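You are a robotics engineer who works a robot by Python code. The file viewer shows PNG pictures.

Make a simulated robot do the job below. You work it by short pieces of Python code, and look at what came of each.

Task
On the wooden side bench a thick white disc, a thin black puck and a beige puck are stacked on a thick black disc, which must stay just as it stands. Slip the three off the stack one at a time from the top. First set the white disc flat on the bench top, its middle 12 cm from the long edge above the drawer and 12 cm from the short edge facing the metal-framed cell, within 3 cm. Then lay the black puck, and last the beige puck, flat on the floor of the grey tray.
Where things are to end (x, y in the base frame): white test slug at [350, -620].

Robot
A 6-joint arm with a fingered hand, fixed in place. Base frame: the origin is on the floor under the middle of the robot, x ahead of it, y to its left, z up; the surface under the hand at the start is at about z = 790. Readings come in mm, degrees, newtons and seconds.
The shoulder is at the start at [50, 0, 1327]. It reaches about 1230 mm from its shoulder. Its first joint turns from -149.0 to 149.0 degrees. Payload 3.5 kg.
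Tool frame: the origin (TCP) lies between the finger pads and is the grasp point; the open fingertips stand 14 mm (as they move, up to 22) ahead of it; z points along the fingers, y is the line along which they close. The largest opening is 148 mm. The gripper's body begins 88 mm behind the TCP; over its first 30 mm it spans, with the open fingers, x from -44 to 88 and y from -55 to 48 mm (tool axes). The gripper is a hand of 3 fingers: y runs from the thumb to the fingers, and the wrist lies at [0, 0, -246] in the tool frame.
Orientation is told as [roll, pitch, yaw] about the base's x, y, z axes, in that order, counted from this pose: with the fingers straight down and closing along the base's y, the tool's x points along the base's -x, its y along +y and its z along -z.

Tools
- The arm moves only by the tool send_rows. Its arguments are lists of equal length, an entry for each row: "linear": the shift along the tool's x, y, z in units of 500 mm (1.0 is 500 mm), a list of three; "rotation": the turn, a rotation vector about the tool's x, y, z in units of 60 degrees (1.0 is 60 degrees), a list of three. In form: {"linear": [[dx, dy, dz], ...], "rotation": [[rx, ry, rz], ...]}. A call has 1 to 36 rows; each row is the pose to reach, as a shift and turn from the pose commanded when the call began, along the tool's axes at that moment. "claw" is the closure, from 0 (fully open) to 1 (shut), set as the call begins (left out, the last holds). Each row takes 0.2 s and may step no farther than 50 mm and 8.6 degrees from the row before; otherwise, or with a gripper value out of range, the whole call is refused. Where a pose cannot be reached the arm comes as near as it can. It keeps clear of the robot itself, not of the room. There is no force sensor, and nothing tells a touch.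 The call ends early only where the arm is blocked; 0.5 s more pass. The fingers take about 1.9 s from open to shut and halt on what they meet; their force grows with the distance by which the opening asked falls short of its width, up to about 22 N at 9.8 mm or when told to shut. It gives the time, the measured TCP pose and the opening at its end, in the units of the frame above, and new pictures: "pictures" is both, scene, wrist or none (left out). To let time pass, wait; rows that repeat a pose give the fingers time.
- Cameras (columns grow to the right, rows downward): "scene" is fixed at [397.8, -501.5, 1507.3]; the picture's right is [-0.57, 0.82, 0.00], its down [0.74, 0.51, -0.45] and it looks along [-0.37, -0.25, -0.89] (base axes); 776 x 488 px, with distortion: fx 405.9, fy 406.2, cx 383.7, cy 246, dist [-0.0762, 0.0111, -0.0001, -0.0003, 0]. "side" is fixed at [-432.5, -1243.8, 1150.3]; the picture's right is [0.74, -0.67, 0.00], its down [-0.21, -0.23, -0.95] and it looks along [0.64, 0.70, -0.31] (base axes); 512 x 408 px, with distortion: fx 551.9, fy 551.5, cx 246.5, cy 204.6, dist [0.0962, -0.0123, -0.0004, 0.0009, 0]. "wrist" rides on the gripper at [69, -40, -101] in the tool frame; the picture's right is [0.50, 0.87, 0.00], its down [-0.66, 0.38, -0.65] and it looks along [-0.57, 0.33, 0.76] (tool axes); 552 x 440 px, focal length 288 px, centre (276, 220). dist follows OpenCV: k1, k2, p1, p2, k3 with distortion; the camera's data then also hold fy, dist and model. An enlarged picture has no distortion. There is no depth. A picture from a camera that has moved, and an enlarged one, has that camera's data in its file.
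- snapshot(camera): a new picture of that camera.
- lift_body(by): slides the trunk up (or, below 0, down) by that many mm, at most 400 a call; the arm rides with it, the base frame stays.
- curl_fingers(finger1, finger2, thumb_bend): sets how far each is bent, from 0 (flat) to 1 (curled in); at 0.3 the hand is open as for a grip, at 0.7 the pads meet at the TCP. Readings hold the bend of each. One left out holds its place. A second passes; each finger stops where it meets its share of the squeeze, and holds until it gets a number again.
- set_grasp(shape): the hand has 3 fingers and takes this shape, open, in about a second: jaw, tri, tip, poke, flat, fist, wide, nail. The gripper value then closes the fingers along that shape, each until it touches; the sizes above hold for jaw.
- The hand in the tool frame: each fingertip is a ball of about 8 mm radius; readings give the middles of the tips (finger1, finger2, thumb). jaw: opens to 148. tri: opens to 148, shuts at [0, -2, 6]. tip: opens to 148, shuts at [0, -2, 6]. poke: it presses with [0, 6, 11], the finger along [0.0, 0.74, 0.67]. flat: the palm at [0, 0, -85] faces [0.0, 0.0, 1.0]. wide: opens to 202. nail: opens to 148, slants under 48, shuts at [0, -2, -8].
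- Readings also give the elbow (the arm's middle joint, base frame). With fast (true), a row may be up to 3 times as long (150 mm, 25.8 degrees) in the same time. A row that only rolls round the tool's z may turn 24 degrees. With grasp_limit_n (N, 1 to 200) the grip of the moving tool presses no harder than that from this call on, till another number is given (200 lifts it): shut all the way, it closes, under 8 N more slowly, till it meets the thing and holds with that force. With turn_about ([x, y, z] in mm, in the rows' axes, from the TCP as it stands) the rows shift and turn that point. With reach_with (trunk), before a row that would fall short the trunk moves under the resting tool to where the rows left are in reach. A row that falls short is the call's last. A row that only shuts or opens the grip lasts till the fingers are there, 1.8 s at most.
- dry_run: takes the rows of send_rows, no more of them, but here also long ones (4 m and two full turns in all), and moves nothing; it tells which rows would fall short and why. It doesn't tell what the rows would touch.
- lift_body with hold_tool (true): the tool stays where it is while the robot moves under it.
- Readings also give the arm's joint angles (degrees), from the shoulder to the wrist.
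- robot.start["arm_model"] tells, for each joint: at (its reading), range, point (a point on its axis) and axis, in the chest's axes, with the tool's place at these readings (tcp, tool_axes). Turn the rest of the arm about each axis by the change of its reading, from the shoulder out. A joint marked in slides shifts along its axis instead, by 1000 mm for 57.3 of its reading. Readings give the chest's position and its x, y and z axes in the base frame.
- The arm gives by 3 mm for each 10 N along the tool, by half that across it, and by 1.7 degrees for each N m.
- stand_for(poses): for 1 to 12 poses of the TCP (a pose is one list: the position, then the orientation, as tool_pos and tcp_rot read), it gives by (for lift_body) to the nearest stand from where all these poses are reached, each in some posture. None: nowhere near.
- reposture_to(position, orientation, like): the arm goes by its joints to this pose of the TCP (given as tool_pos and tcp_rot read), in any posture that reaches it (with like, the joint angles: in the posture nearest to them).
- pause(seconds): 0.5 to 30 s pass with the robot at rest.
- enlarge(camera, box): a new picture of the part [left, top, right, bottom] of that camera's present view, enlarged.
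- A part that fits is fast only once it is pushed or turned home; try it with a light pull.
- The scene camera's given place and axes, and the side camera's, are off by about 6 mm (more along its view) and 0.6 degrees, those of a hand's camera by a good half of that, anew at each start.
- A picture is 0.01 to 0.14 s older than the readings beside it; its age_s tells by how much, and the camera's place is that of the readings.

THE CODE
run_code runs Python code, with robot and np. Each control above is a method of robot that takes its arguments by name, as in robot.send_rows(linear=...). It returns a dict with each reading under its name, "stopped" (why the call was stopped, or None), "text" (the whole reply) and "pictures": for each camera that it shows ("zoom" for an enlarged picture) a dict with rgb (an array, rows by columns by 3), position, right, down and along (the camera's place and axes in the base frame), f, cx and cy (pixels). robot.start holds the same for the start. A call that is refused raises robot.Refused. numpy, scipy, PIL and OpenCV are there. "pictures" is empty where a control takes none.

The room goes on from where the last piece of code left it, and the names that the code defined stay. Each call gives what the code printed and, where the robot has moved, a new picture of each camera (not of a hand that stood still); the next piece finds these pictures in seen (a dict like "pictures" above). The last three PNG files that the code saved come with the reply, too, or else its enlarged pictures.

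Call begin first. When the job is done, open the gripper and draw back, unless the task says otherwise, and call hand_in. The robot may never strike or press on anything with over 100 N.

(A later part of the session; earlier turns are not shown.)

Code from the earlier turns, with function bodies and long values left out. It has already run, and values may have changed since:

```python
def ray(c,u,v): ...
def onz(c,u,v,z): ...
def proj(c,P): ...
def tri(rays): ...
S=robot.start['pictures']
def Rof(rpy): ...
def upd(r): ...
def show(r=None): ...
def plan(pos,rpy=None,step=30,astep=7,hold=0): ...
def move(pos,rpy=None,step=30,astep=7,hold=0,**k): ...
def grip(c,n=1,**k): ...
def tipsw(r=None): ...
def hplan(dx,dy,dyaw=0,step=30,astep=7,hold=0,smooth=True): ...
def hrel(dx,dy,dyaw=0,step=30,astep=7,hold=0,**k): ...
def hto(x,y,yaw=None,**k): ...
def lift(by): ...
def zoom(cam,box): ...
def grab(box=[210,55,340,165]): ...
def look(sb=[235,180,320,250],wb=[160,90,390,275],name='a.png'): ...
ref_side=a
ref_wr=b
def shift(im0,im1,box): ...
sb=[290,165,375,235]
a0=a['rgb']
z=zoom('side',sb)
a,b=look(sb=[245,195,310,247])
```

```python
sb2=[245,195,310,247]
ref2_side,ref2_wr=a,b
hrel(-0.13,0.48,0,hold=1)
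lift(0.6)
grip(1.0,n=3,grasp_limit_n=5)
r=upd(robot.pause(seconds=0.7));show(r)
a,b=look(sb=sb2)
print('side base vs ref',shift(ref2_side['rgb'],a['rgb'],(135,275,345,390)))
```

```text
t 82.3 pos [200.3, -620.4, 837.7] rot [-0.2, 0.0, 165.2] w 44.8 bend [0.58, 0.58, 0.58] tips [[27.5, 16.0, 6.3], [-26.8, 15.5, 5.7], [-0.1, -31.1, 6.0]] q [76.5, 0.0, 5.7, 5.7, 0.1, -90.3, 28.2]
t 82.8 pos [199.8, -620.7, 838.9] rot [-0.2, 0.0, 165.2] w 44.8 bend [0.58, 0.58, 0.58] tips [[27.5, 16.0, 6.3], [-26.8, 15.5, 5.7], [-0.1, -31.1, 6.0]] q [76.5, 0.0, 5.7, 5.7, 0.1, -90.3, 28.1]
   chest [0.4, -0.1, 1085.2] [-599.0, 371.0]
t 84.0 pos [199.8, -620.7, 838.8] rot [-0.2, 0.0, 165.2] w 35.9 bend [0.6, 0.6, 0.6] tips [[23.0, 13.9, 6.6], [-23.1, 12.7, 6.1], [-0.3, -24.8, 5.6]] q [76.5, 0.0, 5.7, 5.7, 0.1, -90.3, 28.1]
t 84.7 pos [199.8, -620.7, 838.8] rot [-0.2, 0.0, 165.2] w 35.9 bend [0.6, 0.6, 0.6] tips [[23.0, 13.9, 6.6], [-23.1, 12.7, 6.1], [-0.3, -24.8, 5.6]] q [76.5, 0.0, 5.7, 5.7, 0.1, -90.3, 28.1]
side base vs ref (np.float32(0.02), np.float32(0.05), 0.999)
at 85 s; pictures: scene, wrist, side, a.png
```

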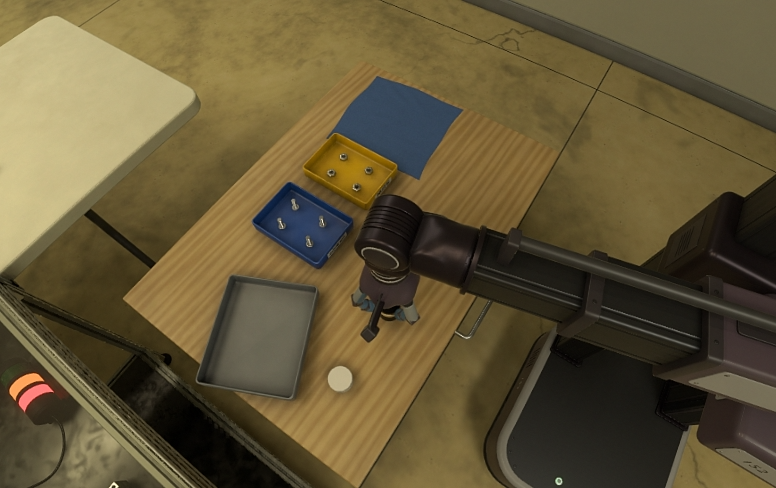

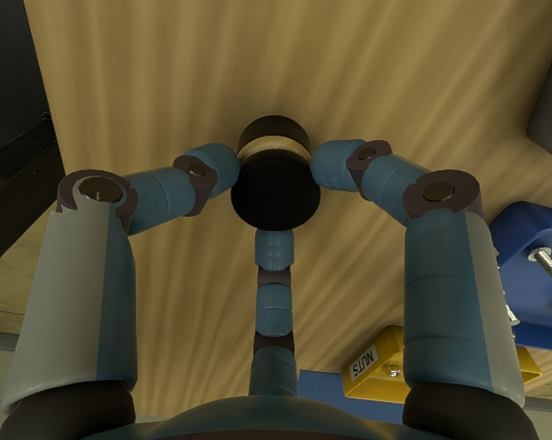

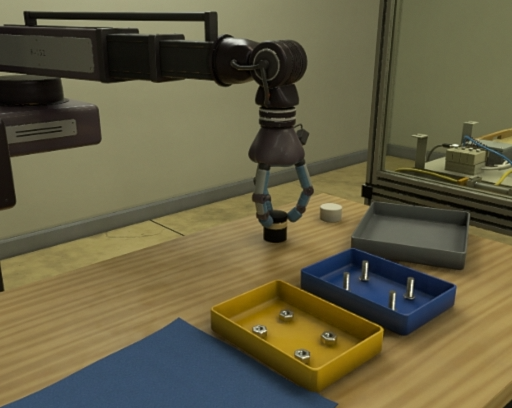

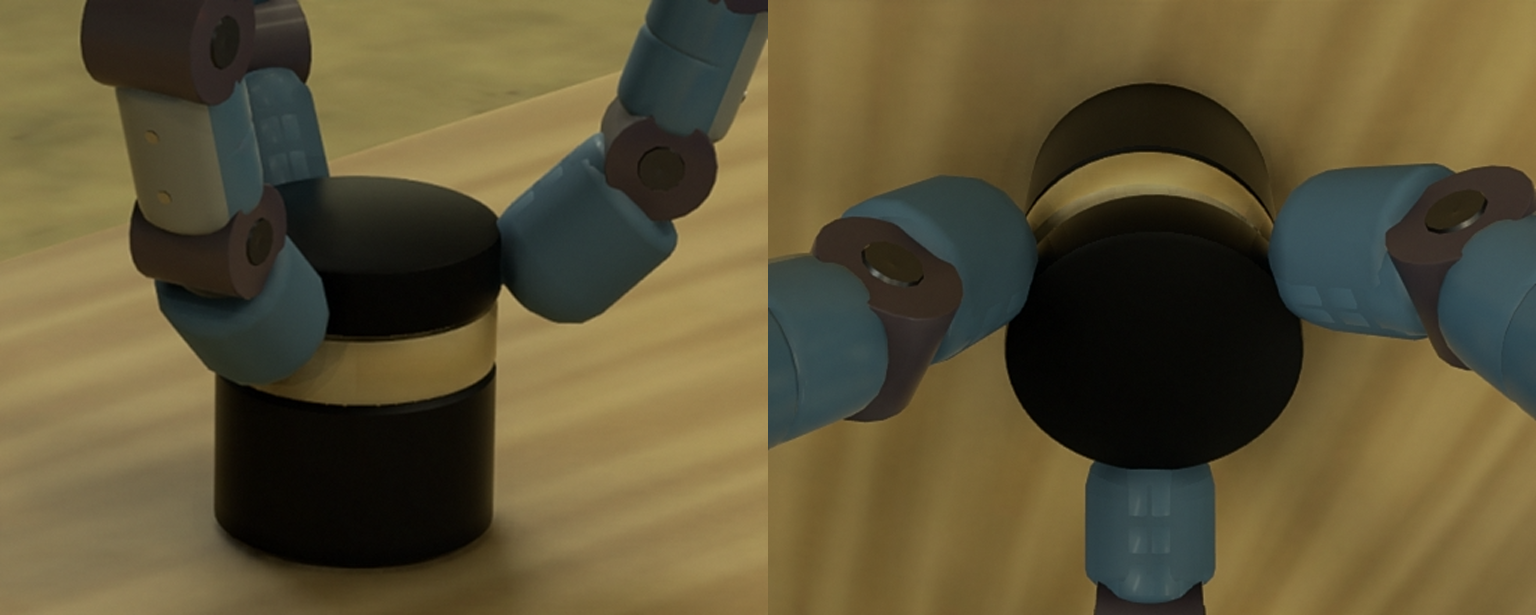

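```python
lift(6)
a,b=look(sb=sb2)
print('side base vs ref',shift(ref2_side['rgb'],a['rgb'],(135,275,345,390)))
```

```text
t 85.4 pos [200.0, -619.9, 844.7] rot [-0.2, 0.0, 165.2] w 36.4 bend [0.6, 0.6, 0.6] tips [[23.0, 13.9, 6.6], [-23.1, 12.7, 6.1], [-0.3, -24.8, 5.6]] q [76.5, 0.0, 5.7, 5.7, 0.1, -90.3, 28.1]
   chest [-0.9, 0.8, 1091.3] [-605.0, 365.0]
side base vs ref (np.float32(0.02), np.float32(0.03), 0.999)
at 85 s; pictures: scene, wrist, side, a.png
```

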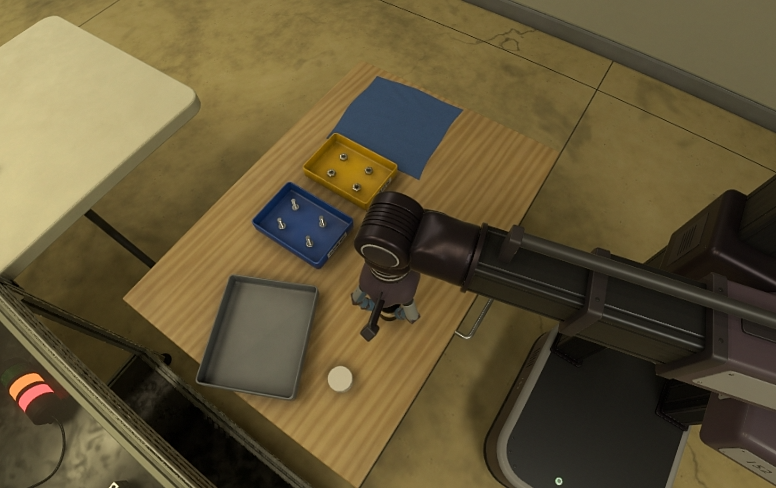

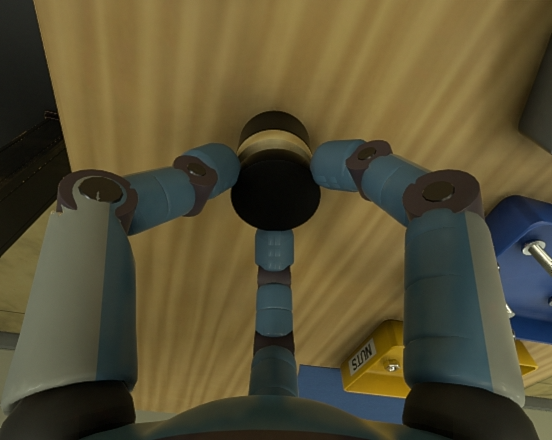

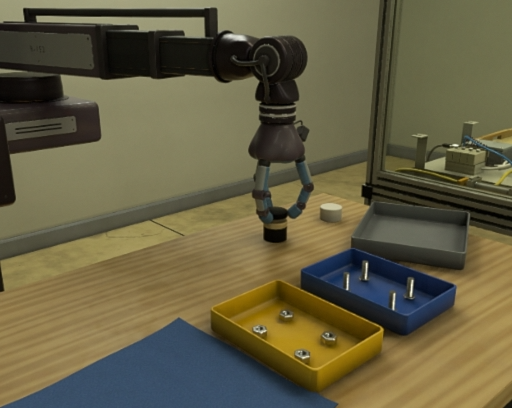

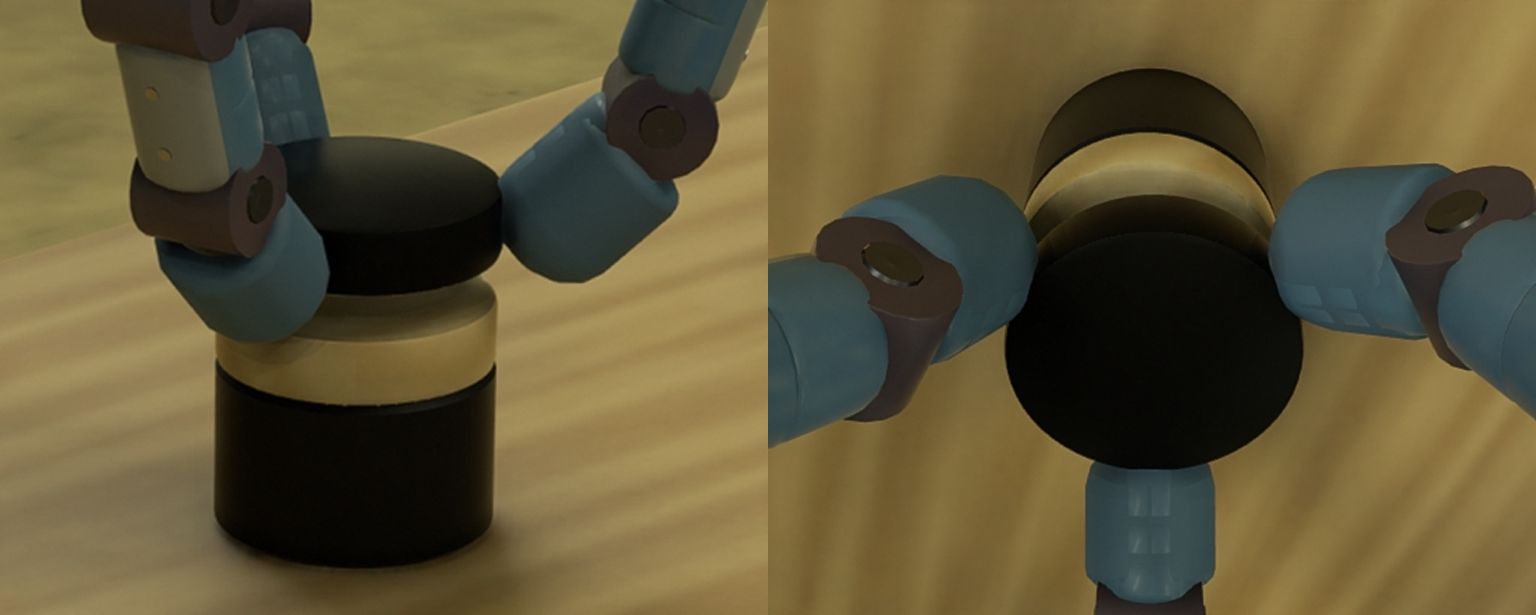

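```python
lift(45)
cor={'A':((231,276),(466,251)),'B':((319,286),(352,237)),'C':((295,399),(372,203)),'D':((196,382),(469,212))}
for k,(s1,s2) in cor.items():
    print(k,tri([ray(S['scene'],*s1),ray(S['side'],*s2)]))
print('cell corner',tri([ray(S['wrist'],177,310),ray(S['side'],367,192)]))
print('cell other',onz(S['scene'],165,358,790))
z=zoom('scene',[150,240,400,430])
```

```text
t 86.7 pos [198.9, -620.1, 889.9] rot [-0.2, 0.0, 165.2] w 37.6 bend [0.6, 0.6, 0.6] tips [[23.4, 12.5, 4.5], [-23.1, 13.0, 4.9], [-0.4, -26.2, 5.5]] q [76.5, 0.0, 5.7, 5.7, 0.1, -90.3, 28.1]
   chest [-0.4, -0.2, 1135.5] [-650.0, 320.0]
A (array([ 326.13586435, -892.29419287,  824.80768843]), [np.float64(0.8037616567218466), np.float64(0.8037616567221786)])
B (array([ 248.04546231, -745.834696  ,  824.82205381]), [np.float64(0.344012588908245), np.float64(0.3440125889083205)])
C (array([ 422.53788461, -658.12844036,  822.76220326]), [np.float64(0.46971483328472297), np.float64(0.4697148332847402)])
D (array([ 497.90830866, -808.79956721,  825.23986939]), [np.float64(1.0755991967642682), np.float64(1.075599196764081)])
cell corner (array([ 598.48342123, -518.49534296,  772.80219641]), [np.float64(5.903170521314199), np.float64(5.903170521314112)])
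cell other [ 506.28724945 -899.59419154  790.        ]
at 87 s; pictures: scene, wrist, side, 124_zoom.png
```

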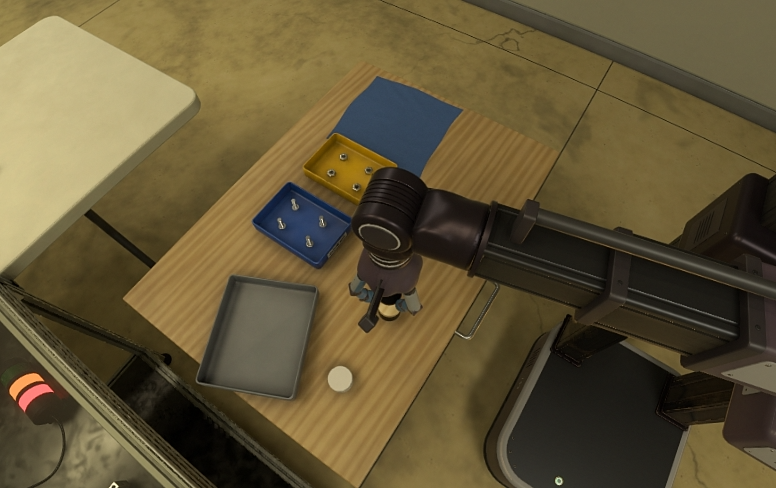

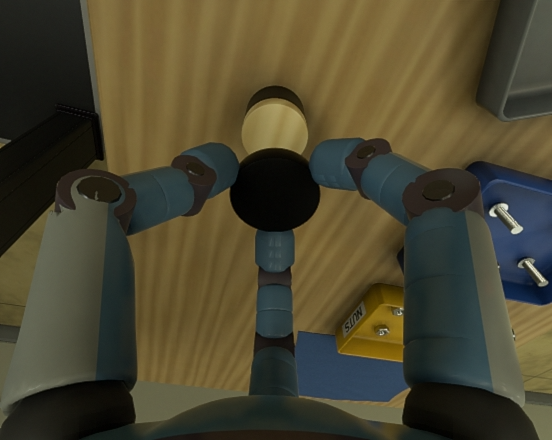

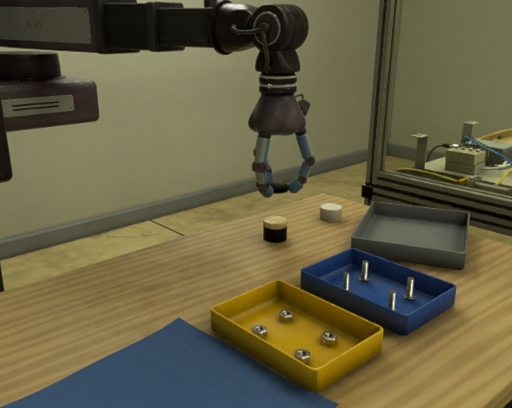

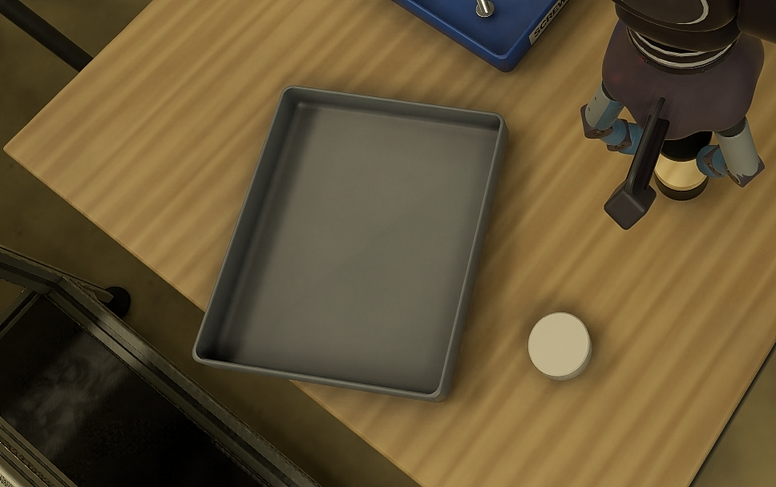

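```python
print(robot.dry_run(**hplan(207,-138,12,step=15,hold=2))['text'])
hrel(207,-138,12,step=15,hold=2)
lift(-40)
a,b=look(sb=[345,170,480,275],wb=[0,0,552,440])
```

```text
every row is in reach
fingertips at the last pose, as now bent (base frame): [[429.0, -773.0, 885.0], [383.0, -771.0, 885.0], [408.0, -733.0, 884.0]]
t 92.3 pos [407.3, -758.1, 889.5] rot [-0.1, -0.2, 176.8] w 37.6 bend [0.6, 0.6, 0.6] tips [[23.4, 12.5, 4.5], [-22.9, 14.5, 5.9], [-0.4, -26.2, 5.5]] q [64.8, 0.0, 11.4, 11.4, -0.1, -90.1, 28.5]
t 93.3 pos [407.0, -758.2, 849.1] rot [0.0, 0.0, 177.4] w 37.6 bend [0.6, 0.6, 0.6] tips [[23.1, 12.8, 5.0], [-23.2, 12.6, 6.0], [-0.4, -26.2, 5.5]] q [64.8, 0.0, 11.4, 11.4, -0.1, -90.1, 28.0]
   chest [0.1, -0.3, 1094.7] [-610.0, 360.0]
at 93 s; pictures: scene, wrist, side, a.png
```

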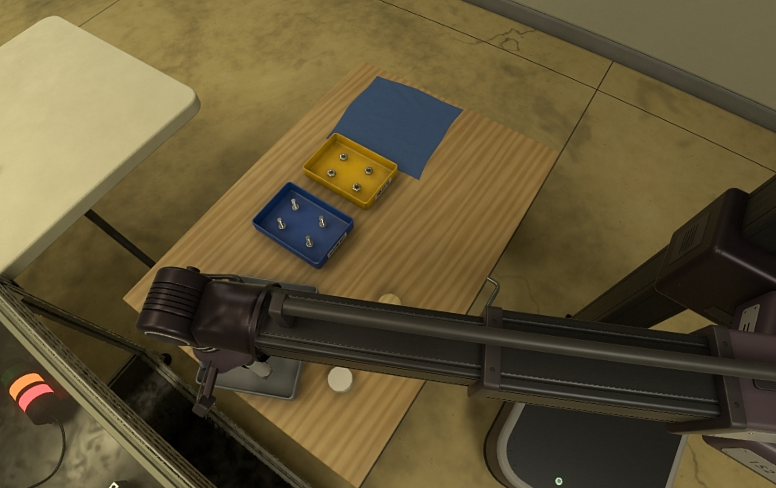

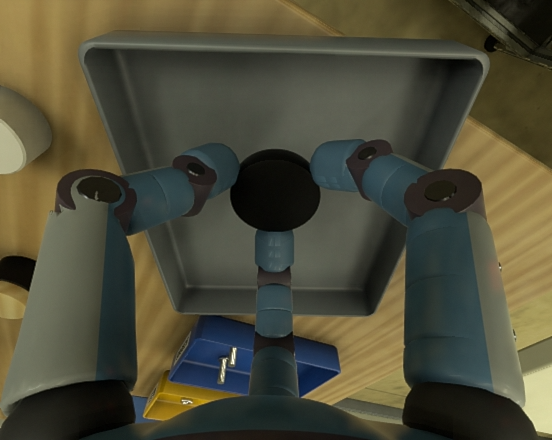

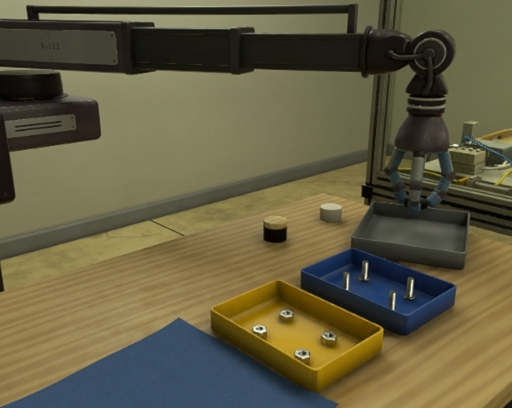

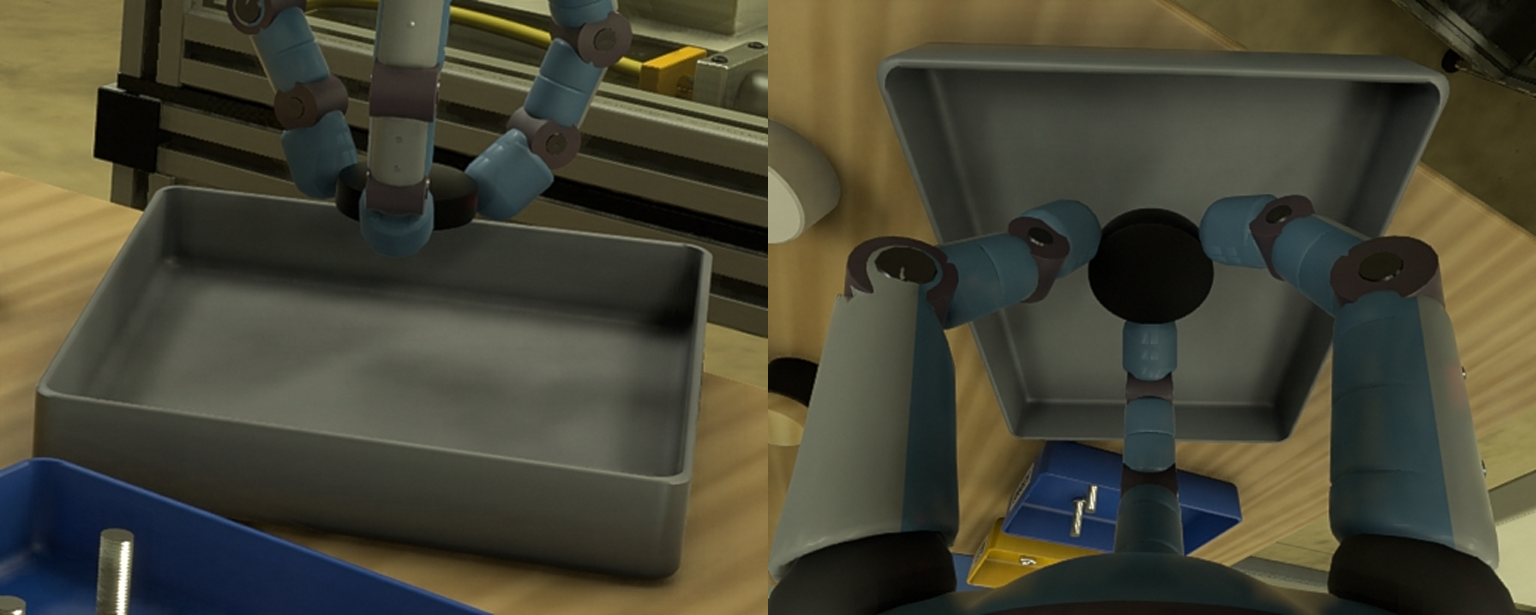

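```python
lift(-34)
sb3=[380,195,455,255]
a,b=look(sb=sb3)
```

```text
t 94.4 pos [407.6, -757.9, 815.8] rot [0.0, 0.0, 177.4] w 37.9 bend [0.6, 0.6, 0.6] tips [[23.1, 12.8, 5.0], [-23.2, 12.6, 6.0], [-0.4, -26.2, 5.5]] q [64.8, 0.0, 11.4, 11.4, -0.1, -90.1, 27.9]
   chest [-1.5, -0.2, 1061.6] [-576.0, 394.0]
at 94 s; pictures: scene, wrist, side, a.png
```

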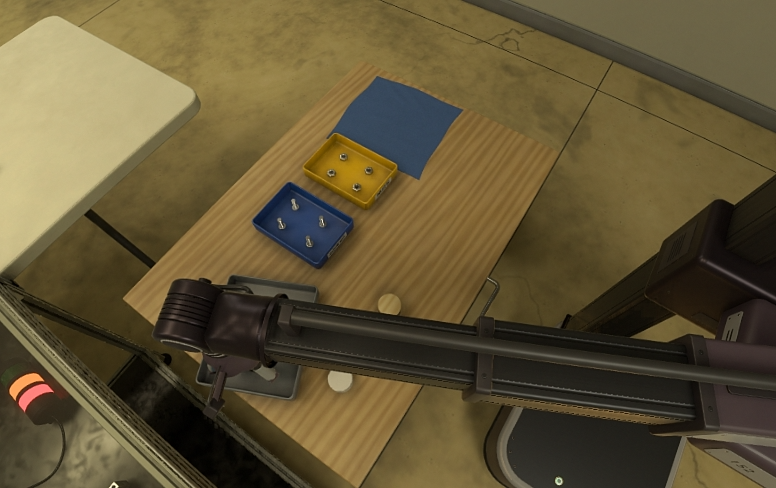

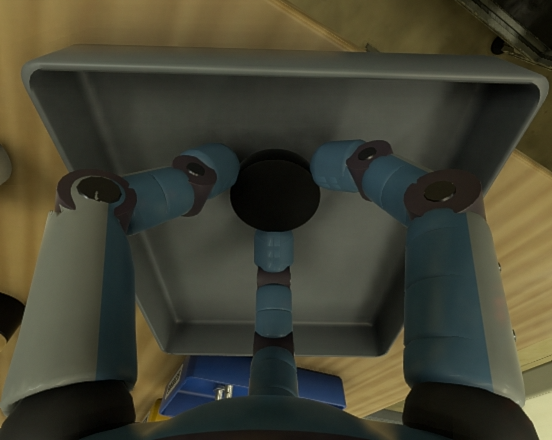

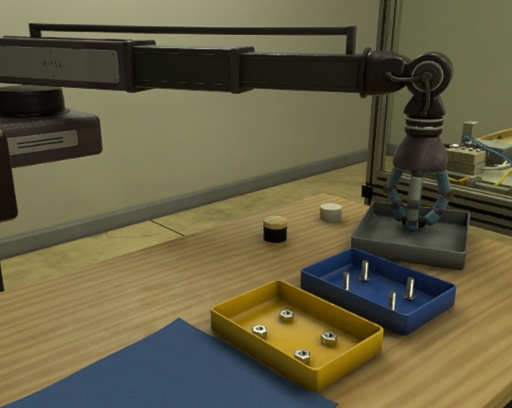

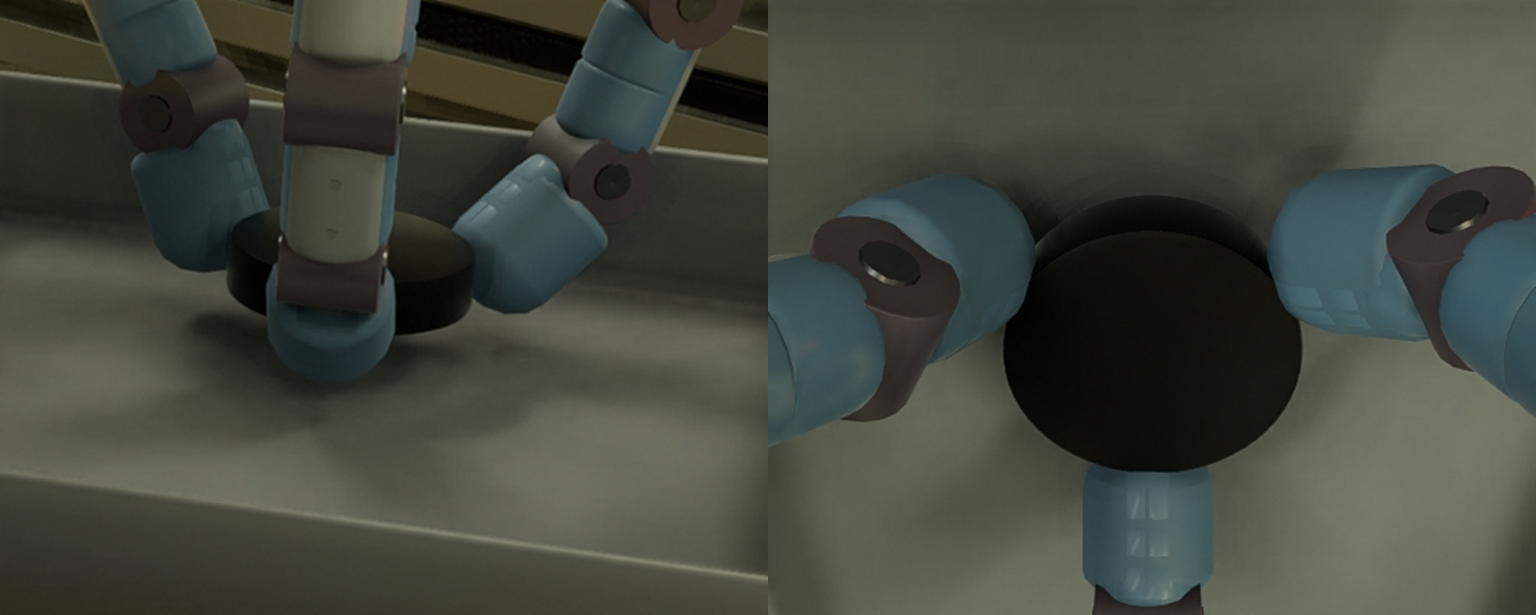

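```python
a0=a['rgb']
def tr():
    z=zoom('side',sb3)['rgb']
    o=[shift(a0,z,bx)[1] for bx in ((90,130,150,190),(170,205,270,260),(320,160,400,215),(180,30,280,110))]
    print('   tips L,F,R, knuckle',o);return o
for d in (-4,-1.5,-1):
    lift(d);tr()
a,b=look(sb=sb3)
```

```text
t 95.0 pos [405.9, -758.1, 811.3] rot [0.0, 0.0, 177.4] w 37.9 bend [0.6, 0.6, 0.6] tips [[23.1, 12.8, 5.0], [-23.2, 12.6, 6.0], [-0.4, -26.2, 5.5]] q [64.8, 0.0, 11.4, 11.4, -0.1, -90.1, 27.9]
   chest [-0.2, 0.4, 1056.6] [-572.0, 398.0]
   tips L,F,R, knuckle [np.float32(104.7), np.float32(13.46), np.float32(13.24), np.float32(14.88)]
t 95.8 pos [407.0, -759.0, 809.8] rot [0.0, 0.0, 177.4] w 37.0 bend [0.6, 0.6, 0.6] tips [[23.4, 14.0, 6.1], [-23.2, 12.6, 6.0], [-0.4, -26.2, 5.5]] q [64.8, 0.0, 11.4, 11.4, -0.1, -90.1, 27.9]
   chest [0.1, -0.6, 1055.7] [-571.0, 399.0]
   tips L,F,R, knuckle [np.float32(109.33), np.float32(21.34), np.float32(80.72), np.float32(22.78)]
t 96.2 pos [407.0, -759.0, 809.8] rot [0.0, 0.0, 177.4] w 37.0 bend [0.6, 0.6, 0.6] tips [[23.4, 14.0, 6.1], [-23.2, 12.6, 6.0], [-0.4, -26.2, 5.5]] q [64.8, 0.0, 11.4, 11.4, -0.1, -90.1, 27.9]
   chest [0.1, -0.6, 1055.7] [-570.0, 400.0]
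   tips L,F,R, knuckle [np.float32(109.94), np.float32(22.1), np.float32(81.35), np.float32(23.7)]
at 96 s; pictures: scene, wrist, side, a.png
```

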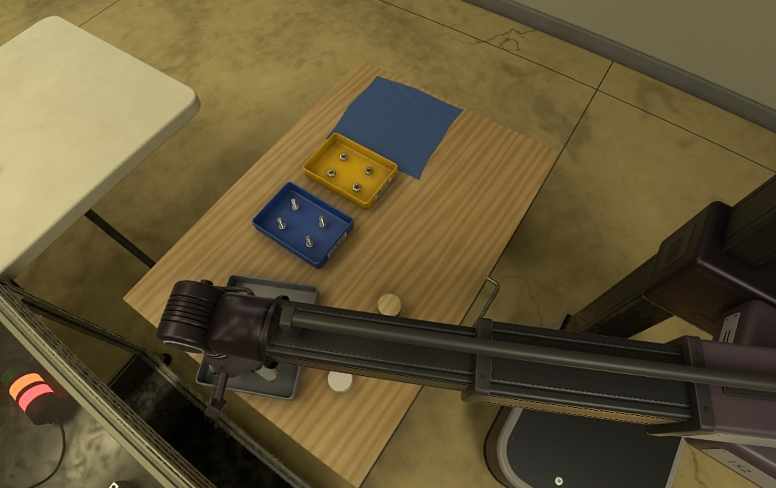

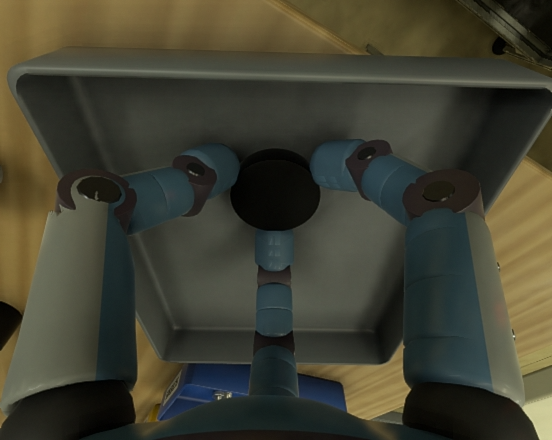

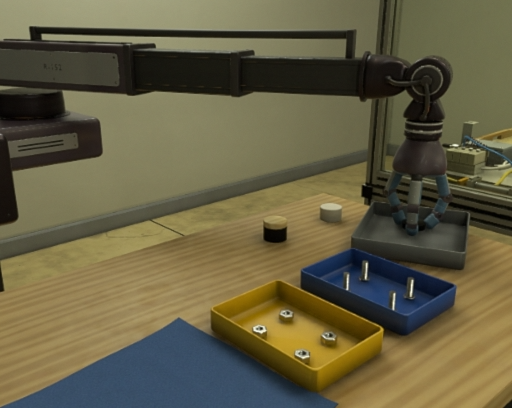

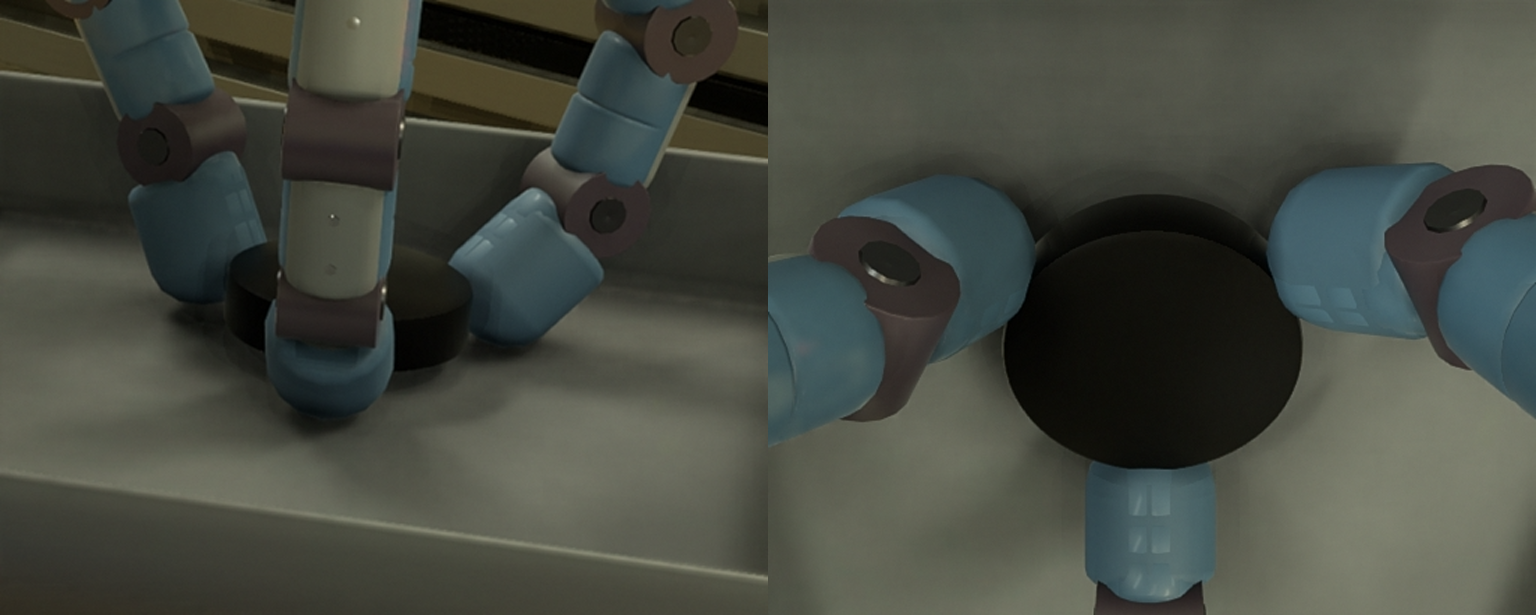

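```python
lift(-1.2);tr()
a,b=look(sb=sb3)
```

```text
t 96.9 pos [406.2, -757.6, 808.6] rot [0.2, -0.2, 177.3] w 37.3 bend [0.6, 0.6, 0.6] tips [[23.5, 13.3, 6.3], [-23.2, 12.6, 6.0], [-0.4, -26.2, 5.5]] q [64.8, 0.0, 11.4, 11.4, -0.2, -90.0, 28.0]
   chest [-0.5, 1.6, 1052.3] [-569.0, 401.0]
   tips L,F,R, knuckle [np.float32(110.77), np.float32(23.86), np.float32(82.62), np.float32(26.64)]
at 97 s; pictures: scene, wrist, side, a.png
```

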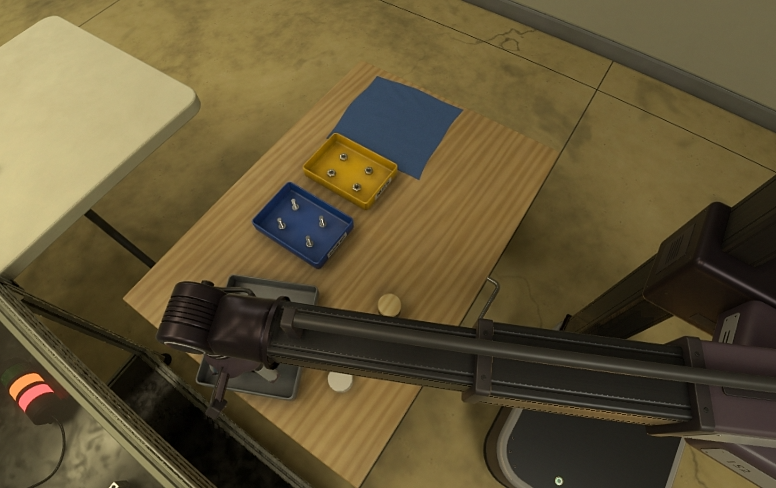

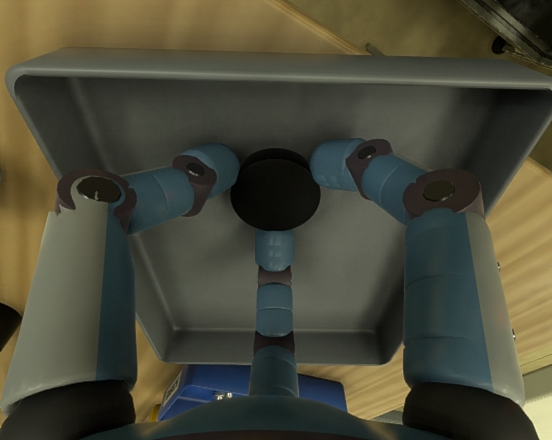

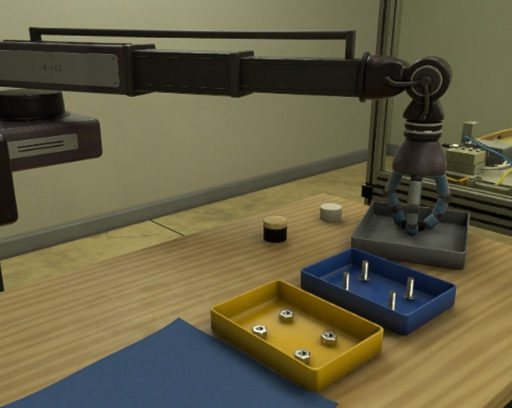

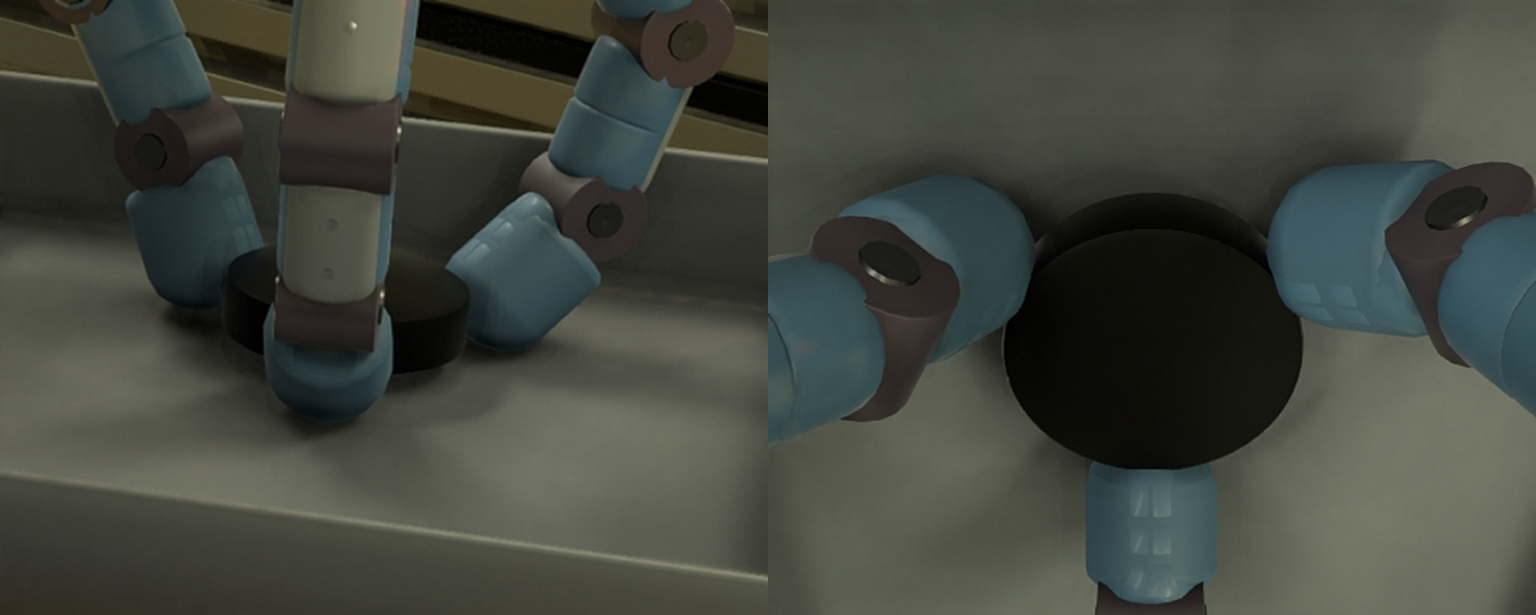

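```python
grip(0.72,n=3)
grip(0.66,n=3)
a,b=look(sb=sb3)
```

```text
t 97.8 pos [407.1, -758.0, 807.8] rot [0.0, 0.0, 177.3] w 42.9 bend [0.59, 0.6, 0.59] tips [[24.4, 14.1, 4.8], [-23.6, 14.6, 5.0], [-0.4, -26.8, 5.5]] q [64.8, 0.0, 11.4, 11.4, -0.1, -90.1, 28.0]
t 99.2 pos [406.9, -756.9, 807.5] rot [-0.3, -0.1, 177.4] w 48.2 bend [0.61, 0.61, 0.56] tips [[23.3, 13.2, 4.3], [-22.3, 12.8, 3.6], [0.0, -31.3, 4.6]] q [64.8, 0.0, 11.4, 11.4, 0.0, -90.3, 27.9]
at 99 s; pictures: scene, wrist, side, a.png
```

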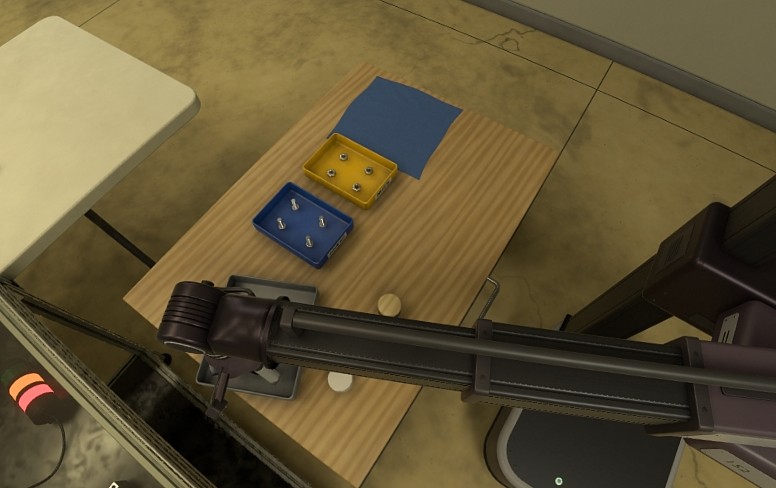

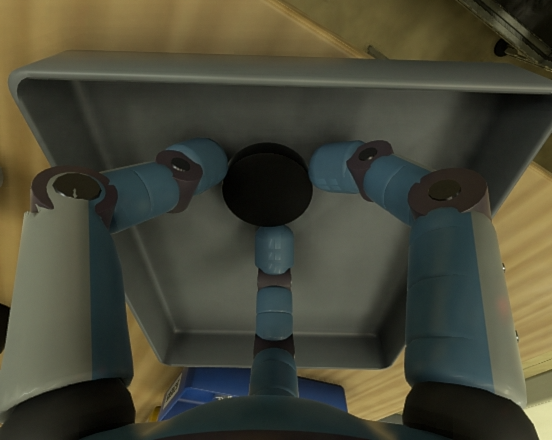

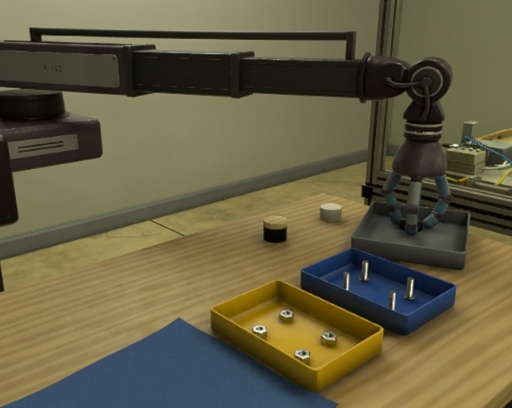

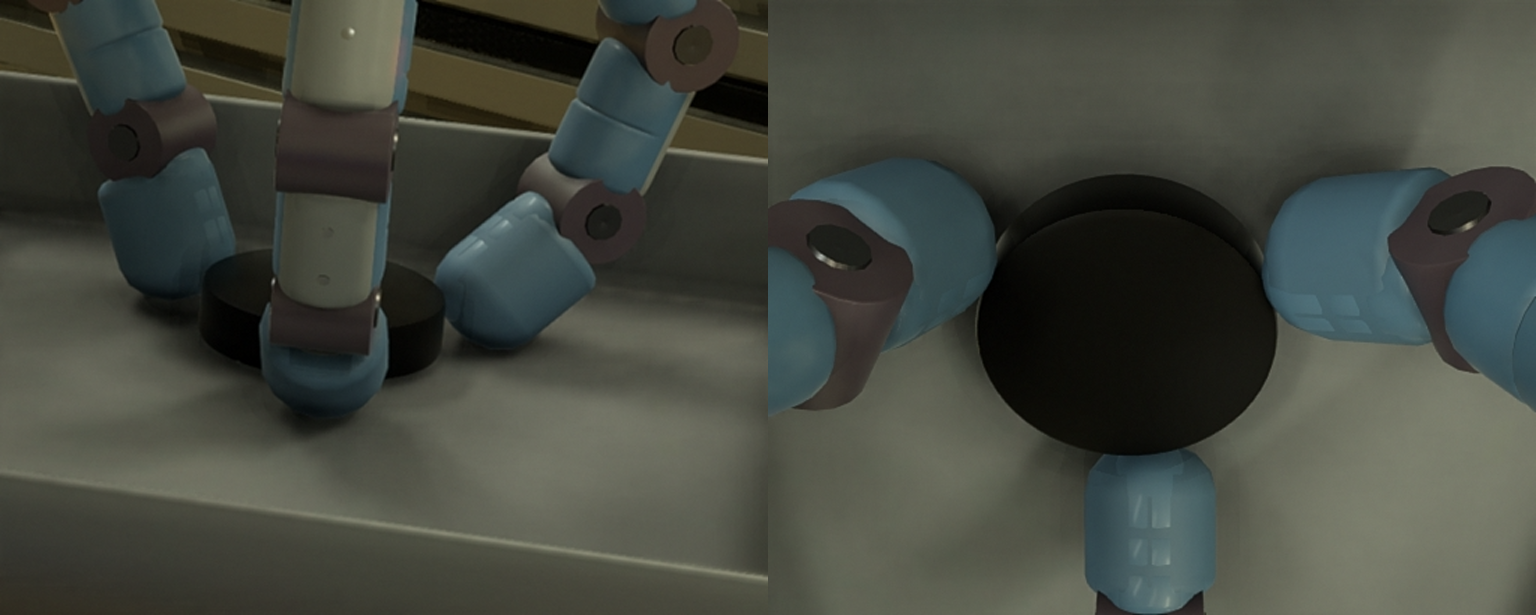

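```python
lift(4)
grip(0.63,n=3)
a,b=look(sb=sb3)
```

```text
t 100.3 pos [407.6, -757.8, 811.6] rot [0.0, -0.1, 177.2] w 52.5 bend [0.56, 0.56, 0.56] tips [[28.5, 17.1, 6.1], [-30.0, 17.4, 5.6], [0.1, -33.9, 5.9]] q [64.8, 0.0, 11.4, 11.4, -0.1, -90.1, 28.0]
   chest [0.1, 0.3, 1056.7] [-573.0, 397.0]
t 101.0 pos [407.6, -757.7, 811.6] rot [0.0, -0.1, 177.2] w 55.3 bend [0.55, 0.55, 0.55] tips [[30.1, 17.9, 5.5], [-29.8, 17.6, 6.4], [-0.7, -36.1, 6.2]] q [64.8, 0.0, 11.4, 11.4, -0.1, -90.1, 28.0]
at 101 s; pictures: scene, wrist, side, a.png
```

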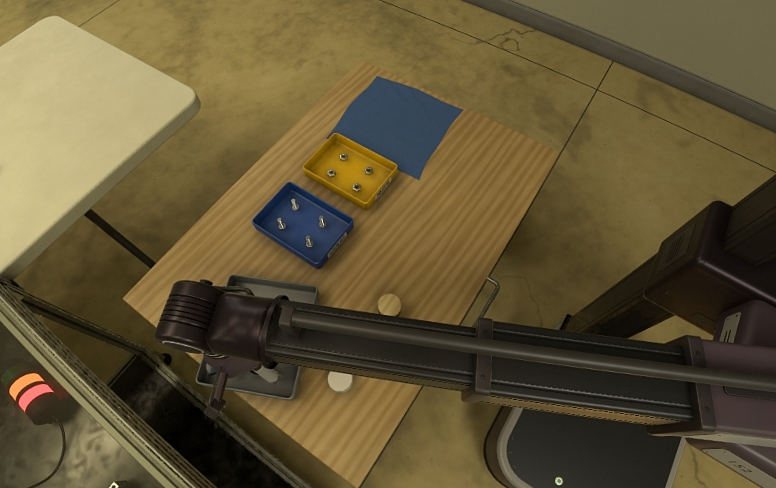

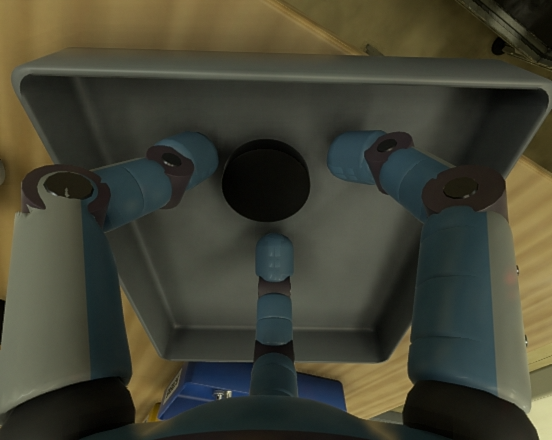

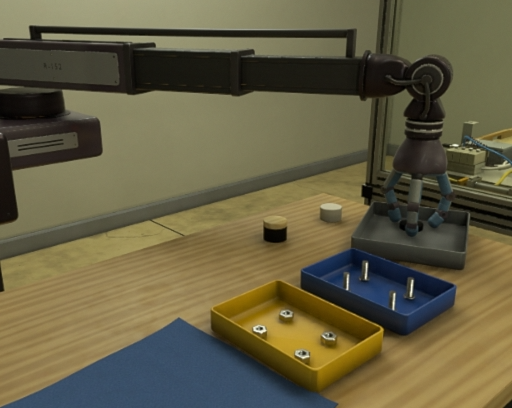

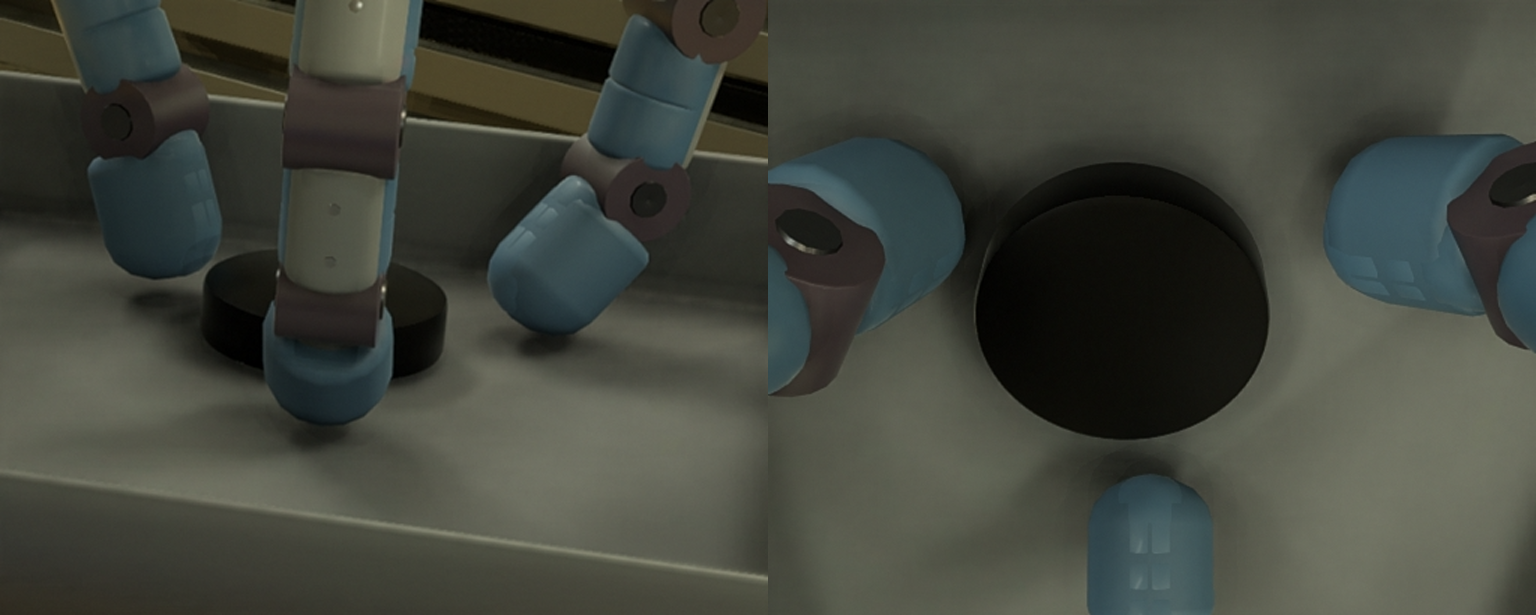

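```python
lift(77)
hrel(-207.1,138.1,-12,step=20,hold=2)
lift(-32)
a,b=look()
print('wrist base vs ref',shift(ref_wr['rgb'],b['rgb'],(210,20,340,90)))
print('side base vs ref',shift(ref_side['rgb'],a['rgb'],(160,290,330,380)))
```

```text
t 102.5 pos [406.7, -757.9, 889.4] rot [0.0, -0.1, 177.2] w 55.3 bend [0.55, 0.55, 0.55] tips [[30.1, 17.9, 5.5], [-29.8, 17.6, 6.4], [-0.7, -36.1, 6.2]] q [64.8, 0.0, 11.4, 11.4, -0.1, -90.1, 27.9]
   chest [1.4, -1.5, 1134.4] [-650.0, 320.0]
t 107.1 pos [200.0, -620.6, 890.0] rot [0.1, 0.1, 165.2] w 55.3 bend [0.55, 0.55, 0.55] tips [[30.1, 17.9, 5.5], [-29.8, 17.6, 6.4], [-0.7, -36.1, 6.2]] q [76.4, 0.0, 5.7, 5.7, -0.1, -89.9, 28.4]
t 108.0 pos [199.9, -619.6, 856.6] rot [0.1, 0.1, 165.2] w 55.3 bend [0.55, 0.55, 0.55] tips [[30.1, 17.9, 5.5], [-29.8, 17.6, 6.4], [-0.7, -36.1, 6.2]] q [76.4, 0.0, 5.7, 5.7, -0.1, -89.9, 28.4]
   chest [0.3, 0.5, 1103.1] [-618.0, 352.0]
wrist base vs ref (np.float32(-2.76), np.float32(0.51), 0.988)
side base vs ref (np.float32(-0.01), np.float32(0.02), 1.0)
at 108 s; pictures: scene, wrist, side, a.png
```

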